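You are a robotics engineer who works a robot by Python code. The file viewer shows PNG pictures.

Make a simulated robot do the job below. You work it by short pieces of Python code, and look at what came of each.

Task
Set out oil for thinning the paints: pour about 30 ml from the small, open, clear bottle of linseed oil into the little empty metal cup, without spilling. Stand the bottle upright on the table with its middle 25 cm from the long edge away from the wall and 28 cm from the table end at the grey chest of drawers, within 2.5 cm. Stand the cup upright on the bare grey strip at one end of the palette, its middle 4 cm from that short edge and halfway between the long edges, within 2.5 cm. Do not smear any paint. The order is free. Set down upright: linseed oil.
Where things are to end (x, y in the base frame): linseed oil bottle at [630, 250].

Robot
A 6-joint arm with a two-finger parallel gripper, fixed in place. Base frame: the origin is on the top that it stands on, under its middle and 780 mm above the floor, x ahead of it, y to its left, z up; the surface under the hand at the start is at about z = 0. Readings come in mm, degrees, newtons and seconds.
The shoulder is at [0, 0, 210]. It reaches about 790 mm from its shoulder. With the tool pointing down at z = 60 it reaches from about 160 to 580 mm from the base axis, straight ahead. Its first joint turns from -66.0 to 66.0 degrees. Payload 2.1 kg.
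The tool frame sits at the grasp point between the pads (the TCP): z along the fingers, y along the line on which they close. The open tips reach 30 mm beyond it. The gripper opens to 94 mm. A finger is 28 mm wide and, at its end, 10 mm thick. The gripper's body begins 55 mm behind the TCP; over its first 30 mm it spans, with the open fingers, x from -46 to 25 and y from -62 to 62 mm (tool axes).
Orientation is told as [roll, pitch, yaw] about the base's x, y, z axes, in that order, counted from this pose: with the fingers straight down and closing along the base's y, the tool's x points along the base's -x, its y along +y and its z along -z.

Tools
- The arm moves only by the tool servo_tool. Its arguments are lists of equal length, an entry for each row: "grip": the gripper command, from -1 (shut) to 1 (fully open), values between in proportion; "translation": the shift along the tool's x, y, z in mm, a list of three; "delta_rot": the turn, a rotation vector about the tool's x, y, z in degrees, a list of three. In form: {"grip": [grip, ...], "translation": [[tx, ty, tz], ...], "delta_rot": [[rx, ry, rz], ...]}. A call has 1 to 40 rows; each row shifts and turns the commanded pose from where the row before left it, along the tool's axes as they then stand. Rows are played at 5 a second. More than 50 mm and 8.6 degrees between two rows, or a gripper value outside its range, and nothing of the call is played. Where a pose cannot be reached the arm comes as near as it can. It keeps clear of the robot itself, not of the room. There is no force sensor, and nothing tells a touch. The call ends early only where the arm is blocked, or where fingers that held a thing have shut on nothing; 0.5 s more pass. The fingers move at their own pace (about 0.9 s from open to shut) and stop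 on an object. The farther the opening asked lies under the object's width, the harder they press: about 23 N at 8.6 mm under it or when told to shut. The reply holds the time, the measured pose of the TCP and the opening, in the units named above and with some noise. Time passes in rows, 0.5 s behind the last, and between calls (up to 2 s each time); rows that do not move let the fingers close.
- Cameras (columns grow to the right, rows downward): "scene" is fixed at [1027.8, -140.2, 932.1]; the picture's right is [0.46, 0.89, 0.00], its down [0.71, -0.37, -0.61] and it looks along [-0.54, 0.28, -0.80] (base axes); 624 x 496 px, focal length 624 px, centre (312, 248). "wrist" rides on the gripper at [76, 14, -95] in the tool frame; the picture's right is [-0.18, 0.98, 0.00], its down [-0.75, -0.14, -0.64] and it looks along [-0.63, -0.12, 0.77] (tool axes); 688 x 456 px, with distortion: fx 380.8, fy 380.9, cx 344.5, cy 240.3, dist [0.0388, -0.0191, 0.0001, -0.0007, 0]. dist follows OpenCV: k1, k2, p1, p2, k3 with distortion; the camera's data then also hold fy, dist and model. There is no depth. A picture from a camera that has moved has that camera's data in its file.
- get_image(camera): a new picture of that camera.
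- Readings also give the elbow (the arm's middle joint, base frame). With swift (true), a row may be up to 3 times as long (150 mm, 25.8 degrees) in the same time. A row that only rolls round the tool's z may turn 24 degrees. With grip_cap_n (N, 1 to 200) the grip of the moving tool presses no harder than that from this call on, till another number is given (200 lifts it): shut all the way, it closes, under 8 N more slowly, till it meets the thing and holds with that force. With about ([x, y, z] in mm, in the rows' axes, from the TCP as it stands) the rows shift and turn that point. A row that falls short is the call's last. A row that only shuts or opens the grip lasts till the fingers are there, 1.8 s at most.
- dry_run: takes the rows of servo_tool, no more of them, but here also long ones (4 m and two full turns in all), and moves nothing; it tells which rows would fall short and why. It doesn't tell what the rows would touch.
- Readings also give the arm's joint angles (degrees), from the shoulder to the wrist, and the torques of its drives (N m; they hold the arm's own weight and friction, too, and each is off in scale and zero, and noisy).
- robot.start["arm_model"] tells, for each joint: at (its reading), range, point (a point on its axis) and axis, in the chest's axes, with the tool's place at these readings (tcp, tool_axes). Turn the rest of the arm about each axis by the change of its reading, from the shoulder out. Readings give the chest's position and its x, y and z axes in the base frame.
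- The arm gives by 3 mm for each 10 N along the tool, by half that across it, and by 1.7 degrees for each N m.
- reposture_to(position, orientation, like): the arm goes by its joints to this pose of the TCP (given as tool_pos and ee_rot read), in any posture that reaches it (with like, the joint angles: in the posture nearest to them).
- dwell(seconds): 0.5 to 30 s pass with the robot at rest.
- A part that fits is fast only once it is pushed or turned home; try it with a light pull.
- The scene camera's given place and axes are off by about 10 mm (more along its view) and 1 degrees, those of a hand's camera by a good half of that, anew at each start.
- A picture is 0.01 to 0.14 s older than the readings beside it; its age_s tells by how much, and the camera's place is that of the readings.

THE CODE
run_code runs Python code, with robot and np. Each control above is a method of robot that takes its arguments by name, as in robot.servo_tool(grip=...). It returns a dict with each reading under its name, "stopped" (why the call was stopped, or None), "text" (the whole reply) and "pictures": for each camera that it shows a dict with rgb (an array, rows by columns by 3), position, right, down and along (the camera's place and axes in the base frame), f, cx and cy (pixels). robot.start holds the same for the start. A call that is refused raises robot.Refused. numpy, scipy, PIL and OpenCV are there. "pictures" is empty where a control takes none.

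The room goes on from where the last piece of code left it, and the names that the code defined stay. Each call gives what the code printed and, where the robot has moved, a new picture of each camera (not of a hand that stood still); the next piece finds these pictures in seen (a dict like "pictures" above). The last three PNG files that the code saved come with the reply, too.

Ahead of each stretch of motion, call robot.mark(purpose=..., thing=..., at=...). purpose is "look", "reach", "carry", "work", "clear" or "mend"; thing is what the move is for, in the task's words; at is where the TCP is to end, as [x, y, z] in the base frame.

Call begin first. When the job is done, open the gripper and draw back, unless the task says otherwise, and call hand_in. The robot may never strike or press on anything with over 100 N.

Request:
begin()

```text
The code runs in /workdir/runs/start0.
clock: 0.0
tool_pos: [286.4, 106.2, 372.3]
ee_rot: [0.2, -0.1, 0.0]
finger_gap: 94.0
joint angles: [-20.4, -4.5, 0.0, 64.1, 0.0, 89.9, 20.4]
joint torques: [0.11, -5.3, 0.1, -6.37, 0.02, 0.01, -0.01]
elbow: [-20.2, -5.1, 458.7]
chest position: [-0.7, 1.2, 209.7]
chest axes: [[1.0, -0.0002, 0.0], [0.0002, 1.0, 0.0], [0.0, 0.0, 1.0]]
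at 0 s; pictures: scene, wrist
```

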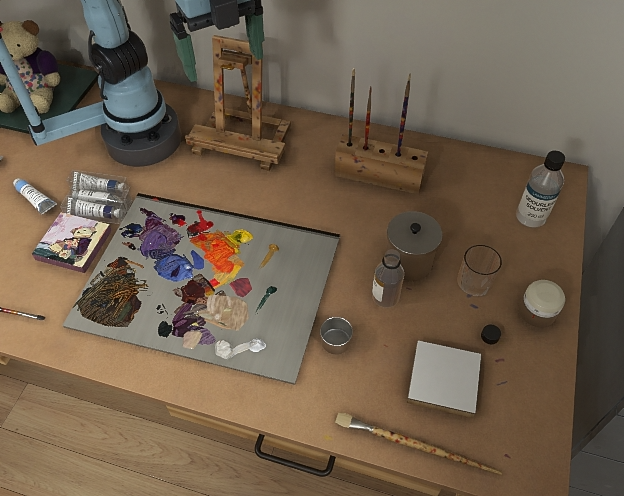

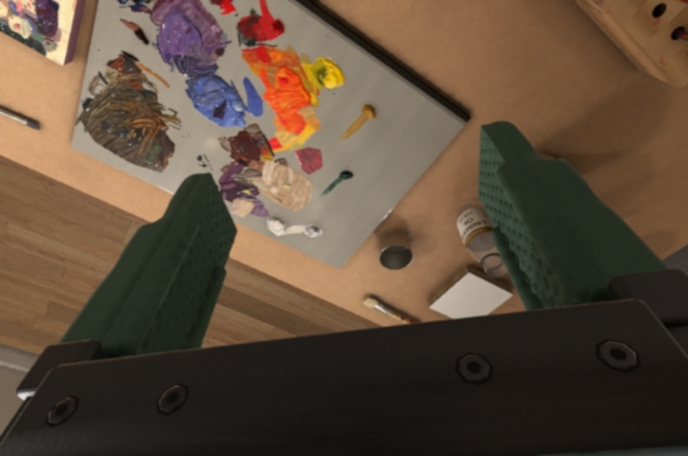

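```python
import cv2, json
from PIL import Image
s=robot.start
print(s.keys())
for k,v in s.items():
    if k not in ('pictures',): print(k,v)
for c,p in s['pictures'].items():
    print(c,{k:v for k,v in p.items() if k!='rgb'})
def crop(p,x0,y0,x1,y1,sc,name):
    im=Image.fromarray(p['rgb'] if isinstance(p,dict) else p).crop((x0,y0,x1,y1)).resize(((x1-x0)*sc,(y1-y0)*sc),Image.BICUBIC); im.save(name)
crop(s['pictures']['scene'],300,200,460,370,6,'a.png')
crop(s['pictures']['wrist'],340,170,540,330,5,'b.png')
crop(s['pictures']['scene'],0,0,624,496,2,'c.png')
```

```text
dict_keys(['stopped', 'text', 'clock', 'tool_pos', 'ee_rot', 'finger_gap', 'joint angles', 'joint torques', 'elbow', 'chest position', 'chest axes', 'pictures', 'arm_model'])
stopped None
text clock: 0.0
tool_pos: [286.4, 106.2, 372.3]
ee_rot: [0.2, -0.1, 0.0]
finger_gap: 94.0
joint angles: [-20.4, -4.5, 0.0, 64.1, 0.0, 89.9, 20.4]
joint torques: [0.11, -5.3, 0.1, -6.37, 0.02, 0.01, -0.01]
elbow: [-20.2, -5.1, 458.7]
chest position: [-0.7, 1.2, 209.7]
chest axes: [[1.0, -0.0002, 0.0], [0.0002, 1.0, 0.0], [0.0, 0.0, 1.0]]
clock 0.0
tool_pos [286.4, 106.2, 372.3]
ee_rot [0.2, -0.1, 0.0]
finger_gap 94.0
joint angles [-20.4, -4.5, 0.0, 64.1, 0.0, 89.9, 20.4]
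joint torques [0.11, -5.3, 0.1, -6.37, 0.02, 0.01, -0.01]
elbow [-20.2, -5.1, 458.7]
chest position [-0.7, 1.2, 209.7]
chest axes [[1.0, -0.0002, 0.0], [0.0002, 1.0, 0.0], [0.0, 0.0, 1.0]]
arm_model {'at': [-20.38, -4.53, 0.0, 64.14, 0.03, 89.93, 20.37], 'range': [[-64.0, 64.0], [-52.0, 84.0], [0.0, 0.0], [28.0, 167.0], [-164.0, 164.0], [-115.0, 115.0], [-172.0, 172.0]], 'point': [[0.0, 0.0, -110.0], [0.0, 0.0, 0.0], [-5.6, -2.1, 74.8], [-18.5, -6.9, 249.2], [192.4, 71.5, 358.3], [286.1, 106.3, 358.3], [286.2, 106.4, 297.3]], 'axis': [[0.0, 0.0, -1.0], [0.0, 0.0, 0.0], [0.0, 0.0, 0.0], [0.0, 0.0, 0.0], [0.9374, 0.3483, 0.0], [-0.3483, 0.9374, 0.0005], [0.001, 0.0009, -1.0]], 'slides': [False, False, False, False, False, False, False], 'tcp': [286.3, 106.5, 162.3], 'tool_axes': [[-1.0, -0.0002, -0.001], [-0.0002, 1.0, 0.0009], [0.001, 0.0009, -1.0]]}
scene {'position': array([1027.8, -140.2,  932.1]), 'right': array([0.4631, 0.8863, 0.    ]), 'down': array([ 0.7053, -0.3685, -0.6057]), 'along': array([-0.5368,  0.2805, -0.7957]), 'f': 623.6, 'cx': 312.0, 'cy': 248.0, 'age_s': 0.094}
wrist {'position': array([210.5, 120.6, 466.6]), 'right': array([1.828e-01, 9.831e-01, 3.000e-04]), 'down': array([ 0.7529, -0.1403,  0.643 ]), 'along': array([ 0.6323, -0.1174, -0.7658]), 'f': 380.8, 'cx': 344.5, 'cy': 240.3, 'fy': 380.9, 'dist': array([ 0.0388, -0.0191,  0.0001, -0.0007,  0.    ]), 'model': 'radial', 'age_s': 0.031}
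at 0 s; pictures: a.png, b.png, c.png
```

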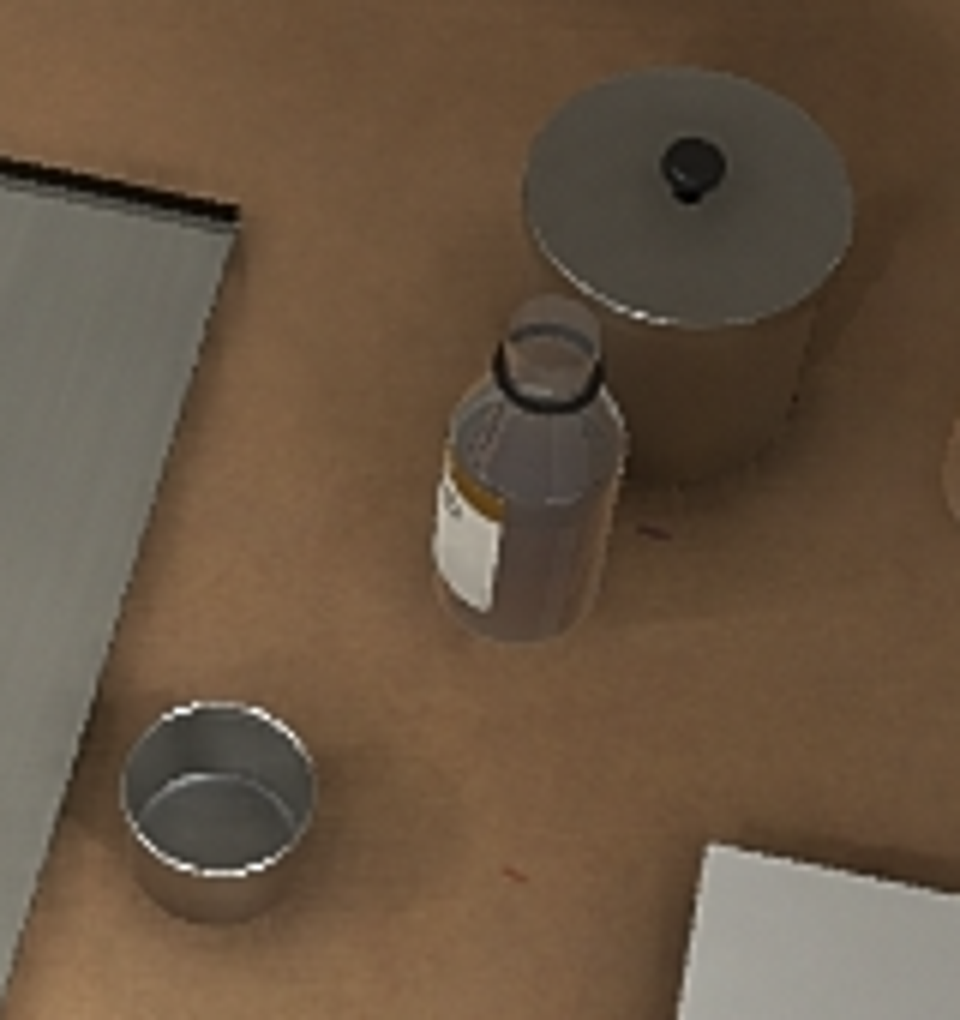

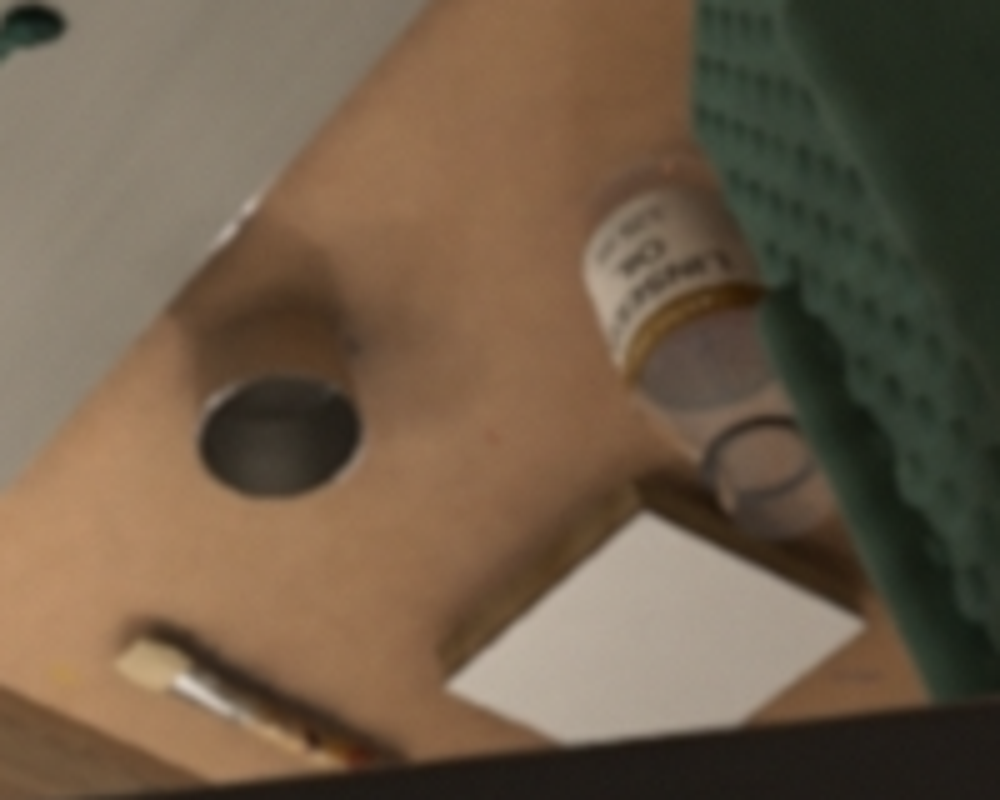

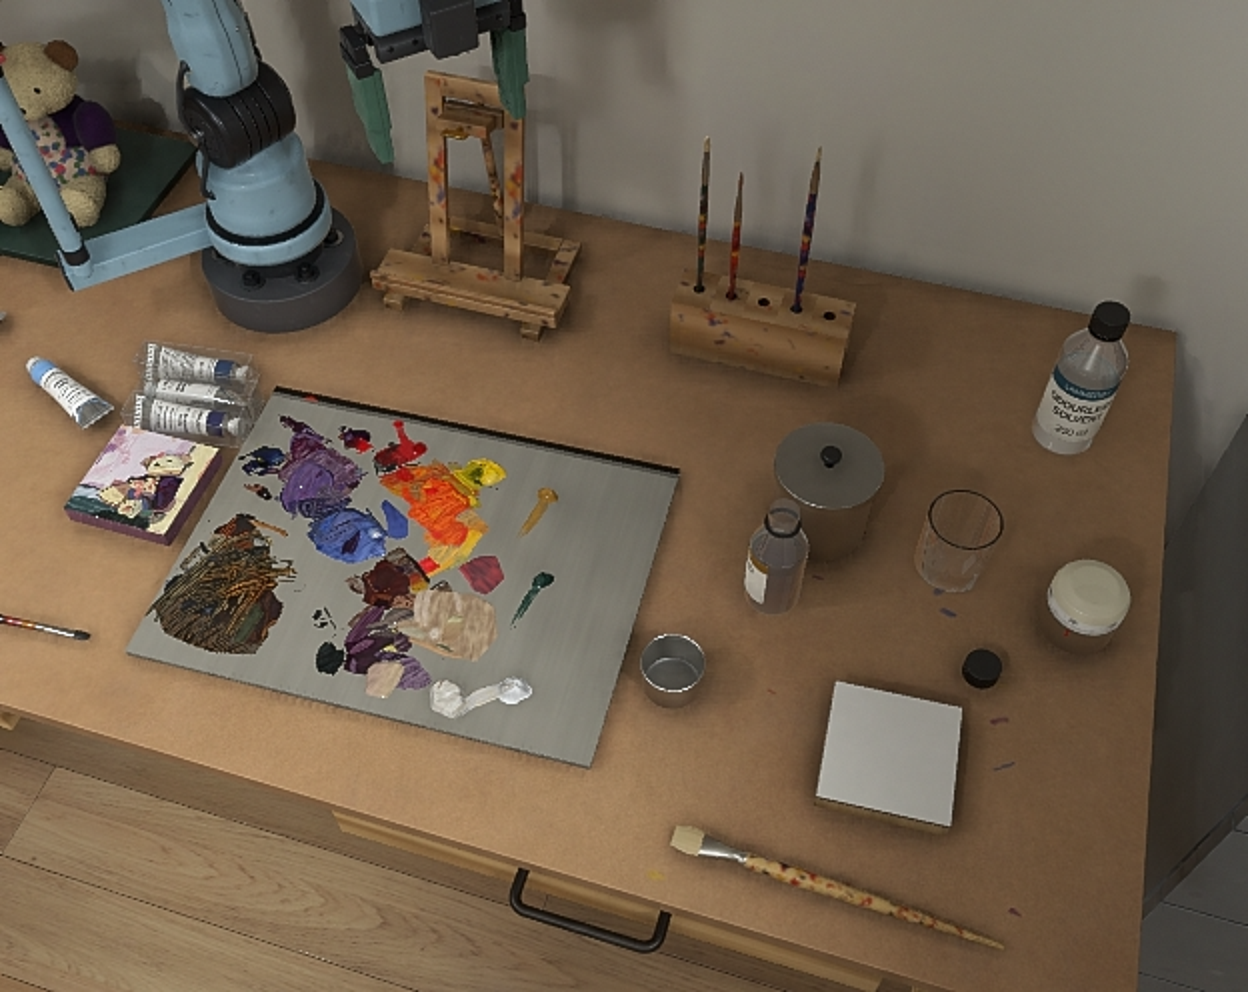

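```python
np.set_printoptions(precision=1,suppress=True)
def K(p): return np.array([[p['f'],0,p['cx']],[0,p.get('fy',p['f']),p['cy']],[0,0,1.]])
def ray(p,u,v):
    if 'dist' in p:
        x,y=cv2.undistortPoints(np.array([[[u,v]]],float),K(p),np.array(p['dist'],float))[0,0]
    else: x,y=(u-p['cx'])/p['f'],(v-p['cy'])/p['f']
    d=p['right']*x+p['down']*y+p['along']; return d/np.linalg.norm(d)
def onz(p,u,v,z=0):
    d=ray(p,u,v); return p['position']+d*(z-p['position'][2])/d[2]
def proj(p,X):
    X=np.atleast_2d(np.array(X,float))-p['position']
    c=np.stack([X@p['right'],X@p['down'],X@p['along']],1)
    uv,_=cv2.projectPoints(c,np.zeros(3),np.zeros(3),K(p),np.array(p.get('dist',np.zeros(5)),float))
    return uv[:,0]
def tri(obs):
    A=np.zeros((3,3));b=np.zeros(3)
    for p,u,v in obs:
        d=ray(p,u,v);M=np.eye(3)-np.outer(d,d);A+=M;b+=M@p['position']
    X=np.linalg.solve(A,b)
    return X,[np.linalg.norm(np.cross(X-p['position'],ray(p,u,v))) for p,u,v in obs]
S0=s['pictures']['scene'];W0=s['pictures']['wrist']
print('pal corner far', onz(S0,340,235),onz(W0,470,117),tri([(S0,340,235),(W0,470,117)]))
print('pal corner near', onz(S0,295,382.5),onz(W0,341,267),tri([(S0,295,382.5),(W0,341,267)]))
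print('pal corner near left', onz(S0,64,326),onz(W0,72,145),tri([(S0,64,326),(W0,72,145)]))
print('pal far left',onz(S0,138,194))
print('cup rim',tri([(S0,300+219/6,200+789/6),(W0,340+280/5,170+436/5)]))
print('bottle ring',tri([(S0,300+549/6,200+370/6),(W0,340+760/5,170+458/5)]))
print('box corner',tri([(S0,300+708/6,200+845/6),(W0,340+645/5,170+512/5)]))
print('box corner2',tri([(S0,408,398),(W0,340+445/5,170+687/5)]))
print('box corner3',tri([(S0,481.5,354),(W0,340+865/5,170+625/5)]))
for n,(u,v) in dict(tabcorner=(588,166),tabend=(569,490),nearedge0=(0,352),nearedge1=(440,487),wall=(300,108),cap=(491,336),brushtip=(343,420),brushend=(501,473),glass=(474,285),jar=(540,315),pot=(411,262),bottle=(387,295)).items(): print(n,onz(S0,u,v))
```

```text
pal corner far [396.1 250.2  -0. ] [426.5 240.4   0. ] (array([414.6, 236.1,  27.1]), [np.float64(2.5865710837881775), np.float64(2.5865710837880664)])
pal corner near [628.   37.8   0. ] [652.9  32.4  -0. ] (array([635.8,  35.1,  17.8]), [np.float64(0.7182806609366889), np.float64(0.7182806609366482)])
pal corner near left [ 351.  -266.5    0. ] [ 371.2 -270.4    0. ] (array([ 364.8, -261.6,   15.1]), [np.float64(3.4782874545216793), np.float64(3.478287454521817)])
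pal far left [116.  -58.5   0. ]
cup rim (array([601. , 126.6,  50. ]), [np.float64(0.7873802538737376), np.float64(0.7873802538736867)])
bottle ring (array([564.5, 243.5, 120.8]), [np.float64(2.537421570411491), np.float64(2.5374215704114125)])
box corner (array([670.1, 238.8,  34.4]), [np.float64(2.1198750945519684), np.float64(2.1198750945519556)])
box corner2 (array([745.3, 171.9,  33.4]), [np.float64(1.2108405876527897), np.float64(1.2108405876528372)])
box corner3 (array([737.7, 313.5,  35.1]), [np.float64(3.7890818239474657), np.float64(3.7890818239474076)])
tabcorner [475.1 798.6   0. ]
tabend [962.5 314.4   0. ]
nearedge0 [ 351.2 -373.4    0. ]
nearedge1 [872.3 151.1   0. ]
wall [ 33.1 348.9   0. ]
cap [705.9 370.6   0. ]
brushtip [718.7  75.6   0. ]
brushend [897.3 242.3   0. ]
glass [607.9 407.7   0. ]
jar [711.9 471.6   0. ]
pot [512.5 335.4   0. ]
bottle [553.7 257.9   0. ]
at 0 s; pictures: none, as the robot has not moved
```

```python
from scipy.spatial.transform import Rotation as Rot, Slerp
from scipy.optimize import least_squares
am=s['arm_model']; AT=np.array(am['at']); PT=np.array(am['point']); AX=np.array(am['axis'])
for i in (1,3): AX[i]=[-0.3483,0.9374,0]
RNG=np.array(am['range']); CH=np.array([0,0,210.])
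def rv(ax,deg): 
    ax=np.array(ax,float); return Rot.from_rotvec(ax/np.linalg.norm(ax)*np.radians(deg)).as_matrix()
IDX=[0,1,3,4,5,6]
def fk(q,full=False):
    R=np.eye(3);t=np.zeros(3);pts={}
    for j,i in enumerate(IDX):
        pts[i]=R@PT[i]+t+CH
        Ri=rv(AX[i],q[j]-AT[i]); t=R@(PT[i]-Ri@PT[i])+t; R=R@Ri
    p=R@np.array(am['tcp'])+t+CH; Rt=R@np.array(am['tool_axes']).T
    return (p,Rt,pts) if full else (p,Rt)
def ik(p,R,q0,bounds=True):
    def f(q):
        a,b=fk(q); return np.r_[a-p,300*Rot.from_matrix(b@R.T).as_rotvec()]
    lo,hi=RNG[IDX].T
    r=least_squares(f,np.clip(q0,lo+.01,hi-.01),bounds=(lo,hi)) if bounds else least_squares(f,q0)
    return r.x,np.linalg.norm(r.fun)
R0=np.diag([-1.,1,-1])
def Rof(e): return Rot.from_euler('xyz',e,degrees=True).as_matrix()@R0
def eul(R): return Rot.from_matrix(R@R0.T).as_euler('xyz',degrees=True)
def Rg(az,a,top):
    az,a=np.radians([az,a]); z=np.array([np.cos(az)*np.cos(a),np.sin(az)*np.cos(a),-np.sin(a)]); y=np.array([-np.sin(az),np.cos(az),0])
    if top: y=-y
    return np.stack([np.cross(y,z),y,z],1)
def dirv(az): return np.array([np.cos(np.radians(az)),np.sin(np.radians(az)),0])
Z=np.array([0,0,1.])
q0=AT[IDX]
def allik(p,R):
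    out=[]
    for j4 in (-120,-40,40,120):
        for j5 in (-50,50):
            for j6 in (-120,0,120):
                q,e=ik(p,R,np.array([-20,40,90,j4,j5,j6]))
                if e<0.5 and not any(np.abs(q-o).max()<1 for o in out): out.append(q)
    return out
for top in (0,1):
  for az in (30,45,60,75):
    for a in (20,35):
        print(top,az,a,allik(np.array([561,248,60.]),Rg(az,a,top)))
crop(S0,130,0,310,110,6,'a.png')
crop(S0,80,80,200,180,8,'b.png')
for z in (60,70,80,90,100): print(z,onz(S0,300+688/6,200+196/6,z),np.linalg.norm(onz(S0,300+523/6,200+190/6,z)-onz(S0,300+854/6,200+205/6,z)))
print(onz(S0,300+680/6,200+487/6),onz(S0,300+797/6,200+400/6))
```

```text
0 30 20 [array([-21.2,  49.7,  74. , -11.8, -44.5,   5.5])]
0 30 35 [array([-21.7,  46.8,  68.9, -18.6, -21.8,  12.5]), array([ -21.7,   46.8,   68.9,  161.4,   21.8, -167.5])]
0 45 20 [array([-15.3,  52.3,  69.3, -39.7, -46.8,  18.6]), array([ -15.3,   52.3,   69.3,  140.3,   46.8, -161.4])]
0 45 35 [array([-16.7,  49.3,  64.8, -56.9, -27.6,  36.5]), array([ -16.7,   49.2,   64.8,  123.1,   27.6, -143.5])]
0 60 20 [array([-10.7,  57.7,  59.6, -64.8, -51.9,  31. ]), array([ -10.7,   57.7,   59.6,  115.2,   51.9, -149. ])]
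0 60 35 [array([-12.8,  54.4,  56.1, -83.4, -37.3,  50. ]), array([ -12.8,   54.4,   56.1,   96.6,   37.2, -130.1])]
0 75 20 [array([ -7.8,  66.2,  44.4, -85.6, -60.3,  41.9]), array([  -7.8,   66.2,   44.4,   94.4,   60.3, -138.1])]
0 75 35 [array([ -10.1,   62.3,   42.5, -102. ,  -49.3,   57.3]), array([ -10.1,   62.3,   42.5,   78.1,   49.3, -122.7])]
1 30 20 []
1 30 35 [array([ -21.7,   46.8,   68.9,  -18.6,  -21.8, -167.5]), array([-21.7,  46.8,  68.9, 161.4,  21.8,  12.5])]
1 45 20 [array([ -15.3,   52.3,   69.3,  -39.7,  -46.8, -161.4]), array([-15.3,  52.3,  69.3, 140.3,  46.8,  18.6])]
1 45 35 [array([ -16.7,   49.3,   64.8,  -56.9,  -27.6, -143.5]), array([-16.7,  49.3,  64.8, 123.1,  27.6,  36.5])]
1 60 20 [array([ -10.7,   57.7,   59.6,  -64.8,  -52. , -149. ]), array([-10.7,  57.7,  59.6, 115.2,  51.9,  31. ])]
1 60 35 [array([ -12.8,   54.4,   56.1,  -83.4,  -37.3, -130.1]), array([-12.8,  54.4,  56.1,  96.6,  37.3,  49.9])]
1 75 20 [array([  -7.8,   66.2,   44.4,  -85.6,  -60.3, -138.1]), array([-7.8, 66.2, 44.4, 94.4, 60.3, 41.9])]
1 75 35 [array([ -10.1,   62.3,   42.5, -102. ,  -49.3, -122.7]), array([-10.1,  62.3,  42.5,  78. ,  49.3,  57.3])]
60 [494.  346.2  60. ] 98.3724559883793
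70 [500.1 340.6  70. ] 97.24446085034016
80 [506.3 335.   80. ] 96.11646571230112
90 [512.4 329.5  90. ] 94.98847057426218
100 [518.5 323.9 100. ] 93.86047543622318
[550.4 315.7   0. ] [539.9 365.1   0. ]
at 0 s; pictures: a.png, b.png
```

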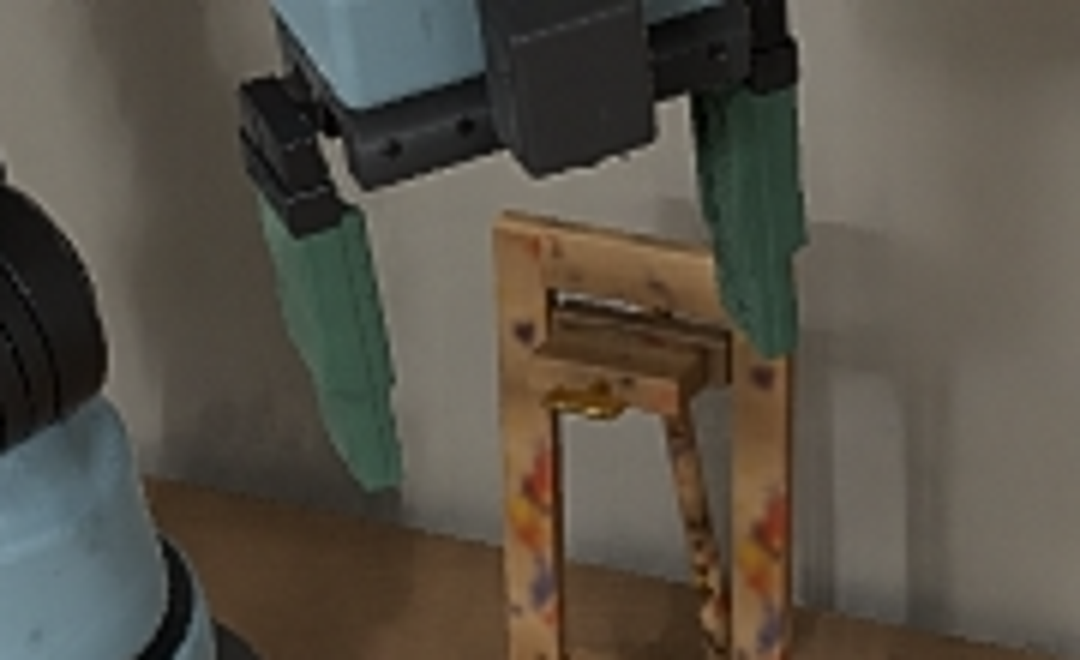

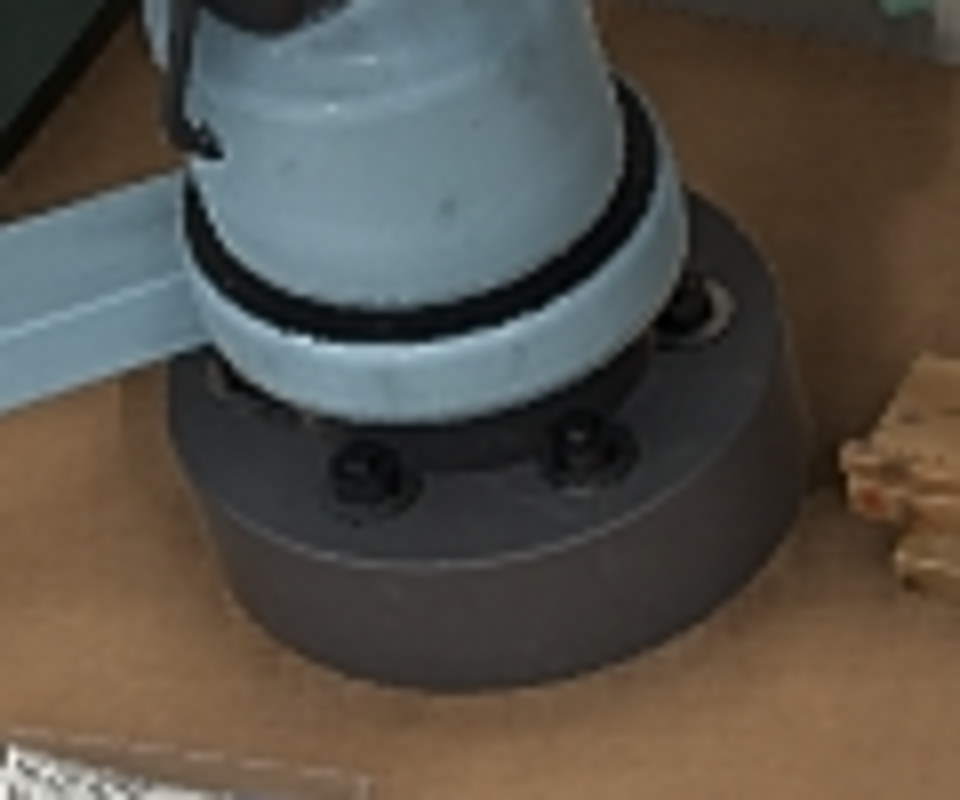

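```python
bp=np.array([(235,600),(300,655),(380,683),(460,690),(560,675),(660,640),(740,585),(800,500)])/8+[80,80]
P=np.array([onz(S0,*u)[:2] for u in bp])
r=least_squares(lambda c:np.linalg.norm(P-c[:2],axis=1)-c[2],[0,0,70]);print(r.x,r.fun)
print(proj(S0,[[286.4,106.2-50,342.3],[286.4,106.2+50,342.3]]),np.array([[385,488],[778,355]])/6+[130,0])
def avg(cam,n=8):
    ims=[];
    for i in range(n):
        r=robot.get_image(camera=cam); p=r['pictures'][cam]; ims.append(p['rgb'].astype(float))
    p=dict(p); p['rgbf']=np.mean(ims,0); p['rgb']=np.clip(p['rgbf']+.5,0,255).astype(np.uint8); p['r']={k:v for k,v in r.items() if k!='pictures'}; return p
r=robot.get_image(camera='scene'); print({k:v for k,v in r.items() if k!='pictures'}); print(np.abs(r['pictures']['scene']['rgb'].astype(float)-S0['rgb']).mean())
r=robot.get_image(camera='wrist'); print({k:v for k,v in r['pictures']['wrist'].items() if k!='rgb'}); print(np.abs(r['pictures']['wrist']['rgb'].astype(float)-W0['rgb']).mean())
```

```text
[-31.9   1.7  80.6] [-0.5  0.2  0.5  0.4 -0.7 -0.2 -0.1  0.3]
[[197.6  87.1]
 [259.1  67.6]] [[194.2  81.3]
 [259.7  59.2]]
{'stopped': None, 'text': 'taken', 'taken': ''}
0.8020682554452716
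{'position': array([210.5, 120.6, 466.6]), 'right': array([0.2, 1. , 0. ]), 'down': array([ 0.8, -0.1,  0.6]), 'along': array([ 0.6, -0.1, -0.8]), 'f': 380.8, 'cx': 344.5, 'cy': 240.3, 'fy': 380.9, 'dist': array([ 0., -0.,  0., -0.,  0.]), 'model': 'radial', 'age_s': 0.031}
1.587158302733578
at 0 s; pictures: none, as the robot has not moved
```

```python
S0=avg('scene');W0=avg('wrist')
def ortho(p,x0,x1,y0,y1,z,res=1.0):
    xs=np.arange(x0,x1,res);ys=np.arange(y0,y1,res)
    X,Y=np.meshgrid(xs,ys,indexing='ij')
    P=np.stack([X.ravel(),Y.ravel(),np.full(X.size,z)],1)
    uv=fproj(p,P).reshape(len(xs),len(ys),2).astype(np.float32)
    return cv2.remap(p['rgb'],uv[...,0]-.5,uv[...,1]-.5,cv2.INTER_CUBIC)
def fproj(p,X):
    X=np.atleast_2d(np.array(X,float))-p['position']
    zc=X@p['along']; x=X@p['right']/zc;y=X@p['down']/zc
    bad=(zc<=0)|(x*x+y*y>2.5)
    if 'dist' in p:
        k1,k2,p1,p2,k3=p['dist'];r2=x*x+y*y;k=1+k1*r2+k2*r2*r2
        x,y=x*k+2*p1*x*y+p2*(r2+2*x*x),y*k+p1*(r2+2*y*y)+2*p2*x*y
    uv=np.stack([x*p['f']+p['cx'],y*p.get('fy',p['f'])+p['cy']],1); uv[bad]=-1000
    return uv
a=ortho(S0,100,850,-350,450,5);b=ortho(W0,100,850,-350,450,5)
Image.fromarray(np.hstack([a,b])).save('a.png')
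crop(W0,0,0,688,456,2,'b.png')
crop(S0,360,240,420,315,14,'c.png')
```

```text
at 0 s; pictures: a.png, b.png, c.png
```

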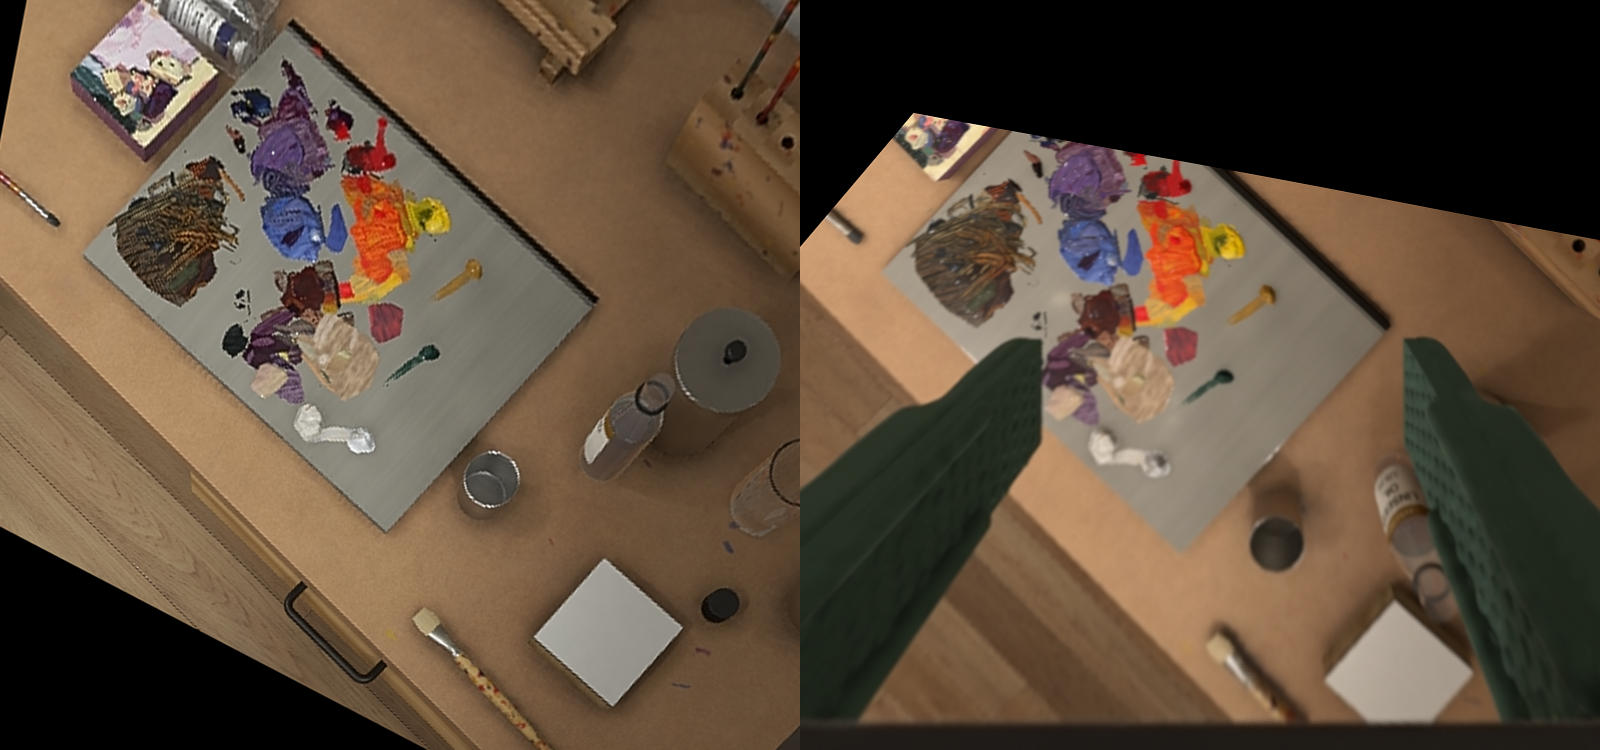

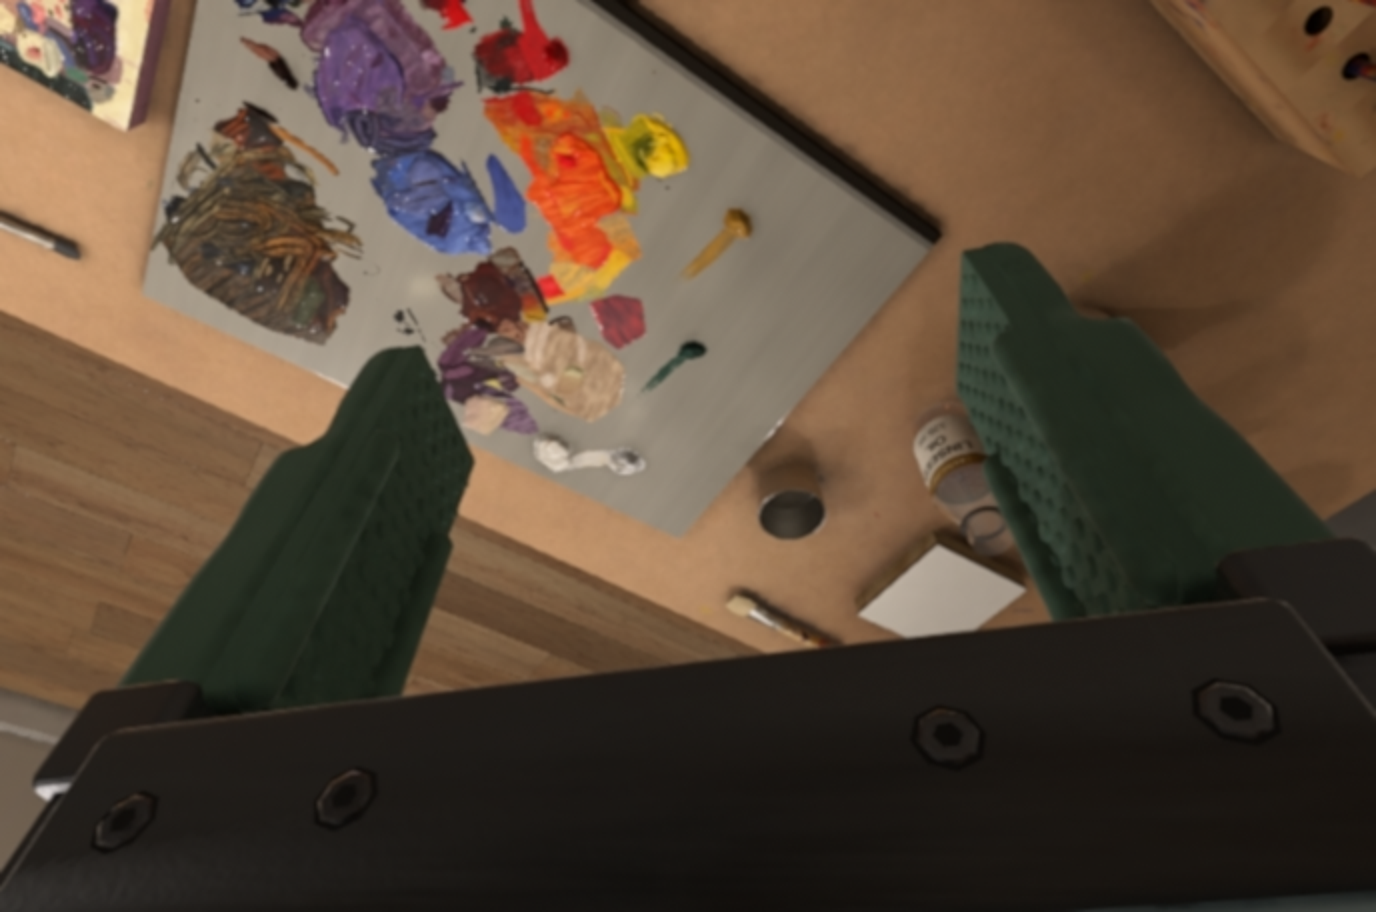

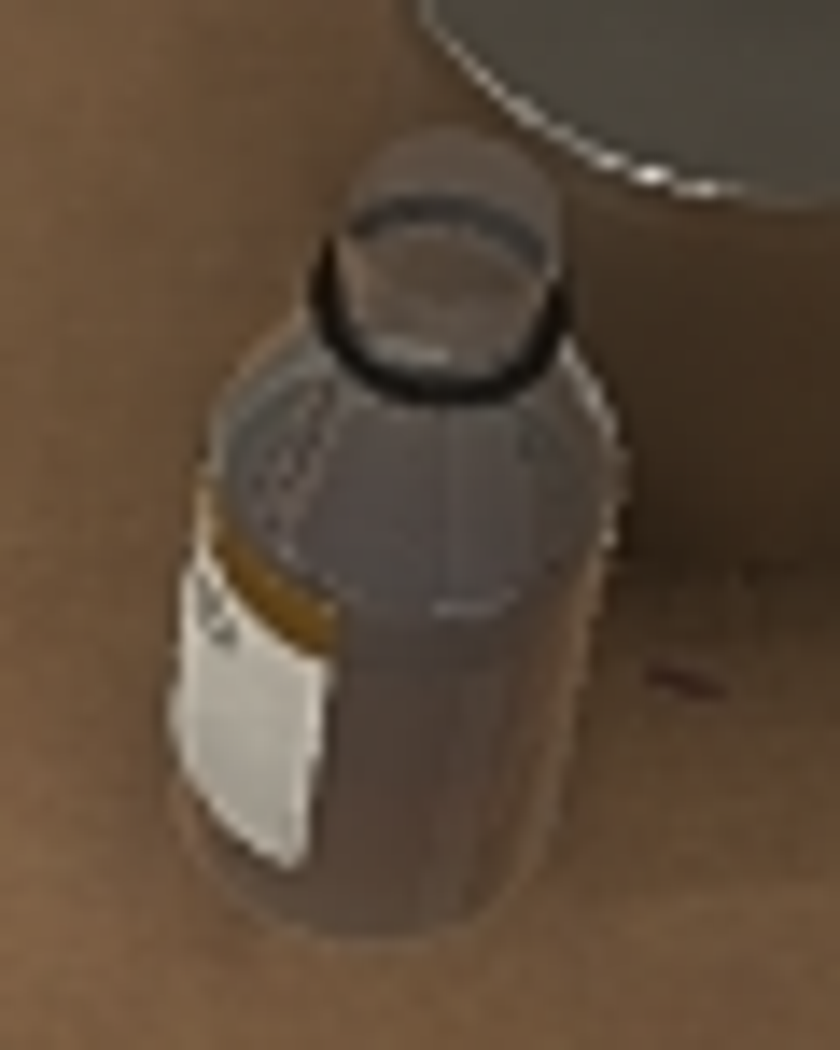

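```python
def corr(p,c):
    B=np.stack([p['right'],p['down'],p['along']],1)
    B2=B@Rot.from_rotvec(np.radians(c[3:6])).as_matrix()
    q=dict(p);q['position']=p['position']+B@c[:3];q['right'],q['down'],q['along']=B2.T;return q
def matchplane(pa,pb,pts,z,half=18,search=35,thr=.8):
    out=[]
    for (x,y) in pts:
        A=cv2.GaussianBlur(ortho(pa,x-half,x+half+.1,y-half,y+half+.1,z,.5),(0,0),1.5)
        B=cv2.GaussianBlur(ortho(pb,x-half-search,x+half+search+.1,y-half-search,y+half+search+.1,z,.5),(0,0),1.5)
        if A.reshape(-1,3).std(0).mean()<14: continue
        m=cv2.matchTemplate(B,A,cv2.TM_CCOEFF_NORMED);i,j=np.unravel_index(m.argmax(),m.shape)
        if m.max()<thr or i in(0,m.shape[0]-1) or j in (0,m.shape[1]-1): continue
        di=.5*(m[i-1,j]-m[i+1,j])/(m[i-1,j]-2*m[i,j]+m[i+1,j]);dj=.5*(m[i,j-1]-m[i,j+1])/(m[i,j-1]-2*m[i,j]+m[i,j+1])
        dx,dy=(i+di)*.5-search,(j+dj)*.5-search
        out.append(((x,y),fproj(pa,[x,y,z])[0],fproj(pb,[x+dx,y+dy,z])[0],m.max(),dx,dy))
    return out
grid=[(x,y) for x in range(240,580,25) for y in range(-220,150,25) if (x-y)*.707<410 and (x-y)*.707>135]
M0=matchplane(S0,W0,grid,5,thr=.93)
print(len(M0))
pairs=[((300+708/6,200+845/6),(340+645/5,170+512/5)),((408,398),(340+445/5,170+687/5)),((481.5,354),(340+865/5,170+625/5)),((300+219/6,200+789/6),(340+280/5,170+436/5))]
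def trires(obs):
    X,_=tri(obs);return np.concatenate([fproj(p,X)[0]-[u,v] for p,u,v in obs])
def res(x):
    S=corr(S0,x[:6]);W=corr(W0,x[6:12]);h=x[12]
    r=[x[:3]/[6,6,10],x[3:6]/.6,x[6:9]/3.5,x[9:12]/.4,[(h-6)/3]]
    for _,a,b,*_ in M0: r.append((onz(S,*a,h)-onz(W,*b,h))[:2]/1.5)
    for a,b in pairs: r.append(trires([(S,*a),(W,*b)])/.7)
    P=np.array([onz(S,*u)[:2] for u in bp]);r.append((np.linalg.norm(P,axis=1)-x[13])/1.0)
    r.append((fproj(S,[[286.4,106.2-50,342.3],[286.4,106.2+50,342.3]])-(np.array([[385,482],[778,349]])/6+[130,0])).ravel()/1.5)
    return np.concatenate(r)
r=least_squares(res,np.r_[np.zeros(12),5,78],loss='soft_l1');cal=r.x
np.set_printoptions(precision=2,suppress=True)
print(cal,r.cost,np.sqrt(np.diag(np.linalg.inv(r.jac.T@r.jac))));print(r.fun[-12:])
S=corr(S0,cal[:6]);W=corr(W0,cal[6:12])
for a,b in pairs+[((360+438/14,240+298/14),(340+760/5,170+458/5))]: print(tri([(S,*a),(W,*b)]))
for n,(u,v) in dict(tabcorner=(588,166),tabend=(569,490),nearedge0=(0,352),nearedge1=(440,487)).items(): X=onz(S,u,v);print(n,X,(X[0]-X[1])*.7071,(X[0]+X[1])*.7071)
for u in [(340,235),(295,382.5),(64,326),(138,194)]: print(onz(S,*u,cal[12]))
```

```text
64
[ 0.1   0.03  2.72 -0.91  0.2   0.36  0.44 -0.07  1.21  0.24 -0.1  -0.17
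  6.31 78.48] 41.098125008779384 [4.31 4.38 7.59 0.2  0.19 0.27 1.98 2.96 1.98 0.29 0.24 0.27 2.63 1.32]
[ 0.32  0.42  0.27 -0.06 -1.22 -0.59 -0.15  0.63 -0.55 -2.48 -2.96 -1.02]
(array([681.17, 239.76,  18.1 ]), [np.float64(0.10783826999899826), np.float64(0.10783826999896205)])
(array([756.64, 171.29,  18.79]), [np.float64(0.5816733210108082), np.float64(0.5816733210107947)])
(array([749.47, 315.48,  18.82]), [np.float64(0.8441193456934573), np.float64(0.8441193456934988)])
(array([611.13, 125.61,  34.59]), [np.float64(0.09915761475993336), np.float64(0.0991576147598704)])
(array([574.18, 244.96, 106.25]), [np.float64(0.22347563790881722), np.float64(0.22347563790882494)])
tabcorner [502.87 778.57   0.  ] -194.95064954362945 906.1034821306276
tabend [977.32 304.82   0.  ] 475.52788868965416 906.6029008134203
nearedge0 [ 367.51 -373.17    0.  ] 523.7326571189551 -3.9999542682389264
nearedge1 [886.66 143.29   0.  ] 525.6361562783463 728.2769710536965
[423.36 239.5    6.31]
[646.85  30.89   6.31]
[ 373.13 -266.29    6.31]
[148.27 -60.8    6.31]
at 0 s; pictures: none, as the robot has not moved
```

```python
from PIL import ImageDraw
def circ(c,r,R=np.eye(3),n=72):
    t=np.linspace(0,2*np.pi,n);return np.array(c,float)+(R@np.stack([r*np.cos(t),r*np.sin(t),0*t])).T
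def over(p,curves,box,sc,name,gain=1.0):
    x0,y0,x1,y1=box
    im=Image.fromarray(np.clip(p['rgb']*float(gain),0,255).astype(np.uint8)).crop(box).resize(((x1-x0)*sc,(y1-y0)*sc),Image.BICUBIC);d=ImageDraw.Draw(im)
    for k,c in enumerate(curves):
        uv=(fproj(p,c)-[x0,y0])*sc
        for u,v in uv: d.ellipse([u-1,v-1,u+1,v+1],fill=['red','lime','cyan','yellow','magenta','white'][k%6])
    im.save(name)
bx,by=574.2,245
over(S,[circ([bx,by,0],22),circ([bx,by,72],22),circ([bx,by,85],23),circ([bx,by,106],13),circ([bx,by,120],11.5),circ([611.1,125.6,35],26),circ([611.1,125.6,0],24)],(310,200,450,360),7,'a.png',1.4)
for z in (70,80,90,100): 
    c=onz(S,300+688/6,200+196/6,z); print(z,c,np.linalg.norm(onz(S,300+523/6,200+190/6,z)-onz(S,300+854/6,200+205/6,z))/2,np.linalg.norm((onz(S,300+680/6,200+487/6)-c)[:2]),np.linalg.norm((onz(S,300+797/6,200+400/6)-c)[:2]))
print(onz(S,482,259.5,90),onz(S,474,277,0))
```

```text
70 [521.68 330.82  70.  ] 47.88820555368782 55.076269966895936 46.32205409123492
80 [527.55 325.35  80.  ] 47.331309154243606 47.43953450785306 44.810815054206564
90 [533.41 319.88  90.  ] 46.77441275479948 39.95395352069277 44.70996134162765
100 [539.28 314.41 100.  ] 46.21751635535532 32.7234230529466 46.02876478110096
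[632.5 386.8  90. ] [614.54 407.05   0.  ]
at 0 s; pictures: a.png
```

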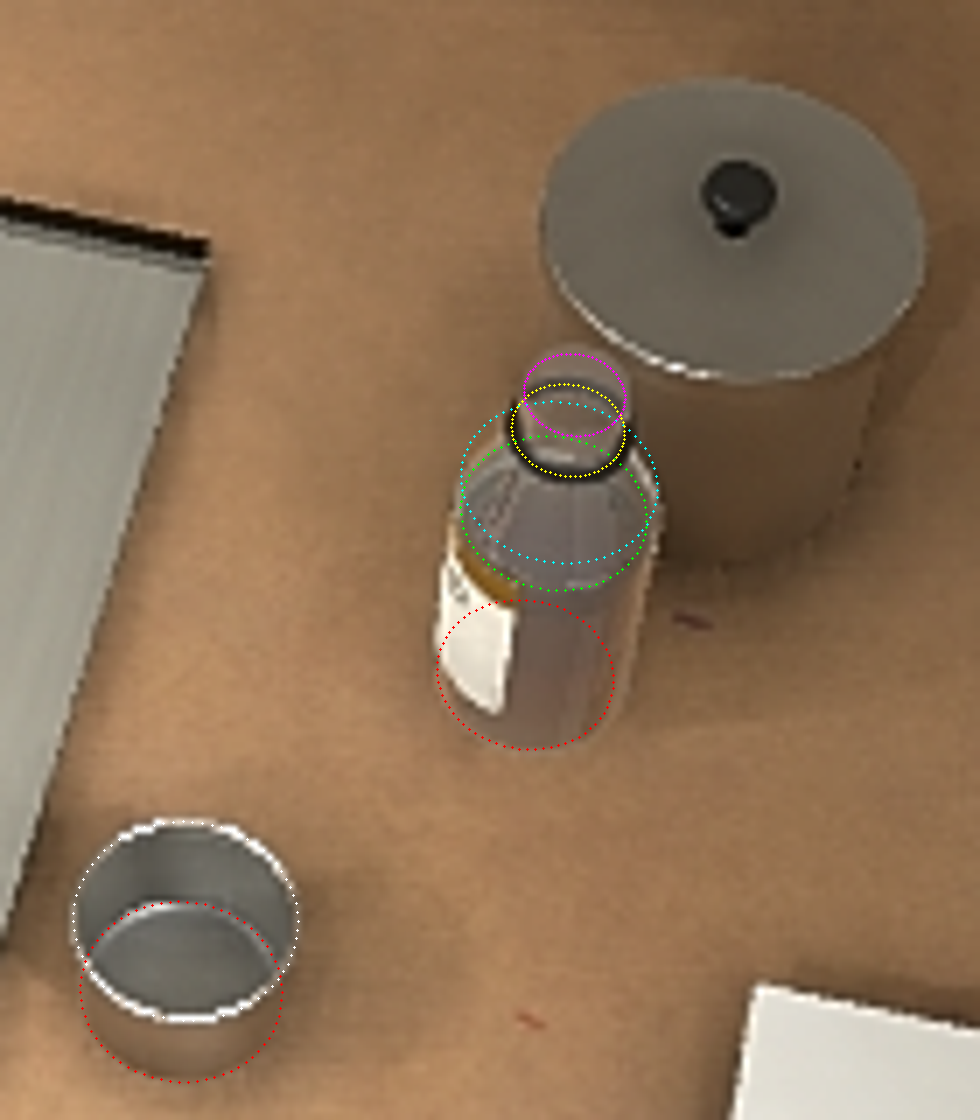

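```python
Rs=Rof(s['ee_rot']);ps=np.array(s['tool_pos'])
CAMP=Rs.T@(W0['position']-ps);CAMB=Rs.T@np.stack([W0['right'],W0['down'],W0['along']],1);print(CAMP,CAMB)
def wcam(p,R,c=None,rgb=None):
    q={k:W0[k] for k in('f','fy','cx','cy','dist')};q['position']=p+R@CAMP;q['right'],q['down'],q['along']=(R@CAMB).T
    q['rgb']=np.zeros((456,688,3),np.uint8)+40 if rgb is None else rgb
    return corr(q,cal[6:12] if c is None else c)
WT=wcam(np.zeros(3),np.eye(3))
def onplane(p,u,v,n,d0):
    d=ray(p,u,v);n=np.array(n,float);return p['position']+d*(d0-p['position']@n)/(d@n)
for u in [(965,252),(958,320),(958,385),(985,455),(1003,335),(1060,610),(1130,600)]: print(onplane(WT,u[0]/2,u[1]/2,[0,1,0],47))
for u in [(420,348),(445,395),(473,460),(448,535),(395,455),(280,700),(400,690)]: print(onplane(WT,u[0]/2,u[1]/2,[0,1,0],-47))
def pourpose(lip,paz,th,phi,a,L=59,dep=10,rl=12):
    # paz: azimuth of pouring; phi>0: pour to the right of the hand's forward direction
    Rt=rv(np.cross(Z,dirv(paz)),th);Ru=Rg(paz+phi,a,1)
    lipt=np.array([0,0,dep])+Ru.T@(Z*L+dirv(paz)*rl)
    R=Rt@Ru;return np.array(lip)-R@lipt,R,Rt
cup=np.array([611.1,125.6,0])
ims=[]
for paz,phi,a in [(-35,60,30),(-50,75,30),(155,-60,30),(150,-75,30)]:
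    lip=cup-5*dirv(paz)+Z*57
    p,R,Rt=pourpose(lip,paz,80,phi,a)
    print(paz,phi,p,R[:,2],allik(p,R))
    b0=p+R@[0,0,10]-Rt@Z*62
    cs=[circ(cup+Z*35,26),circ(cup+Z*17,24.5),circ(cup,24),np.vstack([circ(b0+Rt@Z*h,r,Rt) for h,r in[(0,24),(40,24),(80,24),(106,13),(121,12)]]),np.array([lip-Z*k for k in range(40)])]
    over(wcam(p,R),cs,(0,0,688,456),1,'t.png');a_=np.array(Image.open('t.png'))
    over(S,cs,(260,250,412,402),3,'t.png');ims.append(np.hstack([a_,np.array(Image.open('t.png'))]))
import os;os.remove('t.png')
Image.fromarray(np.vstack(ims[:2])).save('a.png');Image.fromarray(np.vstack(ims[2:])).save('b.png')
```

```text
[ 75.74  14.73 -94.38] [[-0.18 -0.75 -0.63]
 [ 0.98 -0.14 -0.12]
 [ 0.   -0.64  0.77]]
[20.25 47.   19.19]
[ 7.56 47.   21.15]
[-4.06 47.   19.29]
[-6.6  47.    2.76]
[16.89 47.   -0.5 ]
[ -6.44  47.   -29.23]
[ 10.52  47.   -42.27]
[ 14.34 -47.    29.46]
[  3.26 -47.    30.54]
[-12.23 -47.    29.63]
[-12.92 -47.     8.17]
[  8.07 -47.     5.53]
[  6.96 -47.   -40.25]
[-14.96 -47.   -23.84]
-35 60 [556.82 154.45  63.71] [ 0.09  0.85 -0.51] [array([   1.37,   66.5 ,   36.77, -110.76,  -66.2 ,  -31.57]), array([  1.37,  66.47,  36.82,  69.25,  66.19, 148.41])]
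-50 75 [565.71 166.69  61.65] [ 0.35  0.89 -0.31] [array([  0.79,  62.45,  52.19, -83.59, -63.56, -54.61]), array([  0.78,  62.42,  52.22,  96.42,  63.56, 125.38])]
155 -60 [663.23  93.02  63.71] [ 0.7   0.5  -0.51] [array([  0.63,  63.19,  42.51, -74.59, -32.  , 134.76]), array([  0.62,  63.17,  42.53, 105.43,  32.  , -45.25])]
150 -75 [659.44  88.03  61.65] [ 0.81  0.5  -0.31] [array([  1.1 ,  63.13,  50.95, -47.31, -44.28, 118.05]), array([  1.09,  63.12,  50.96, 132.7 ,  44.28, -61.95])]
at 0 s; pictures: a.png, b.png
```

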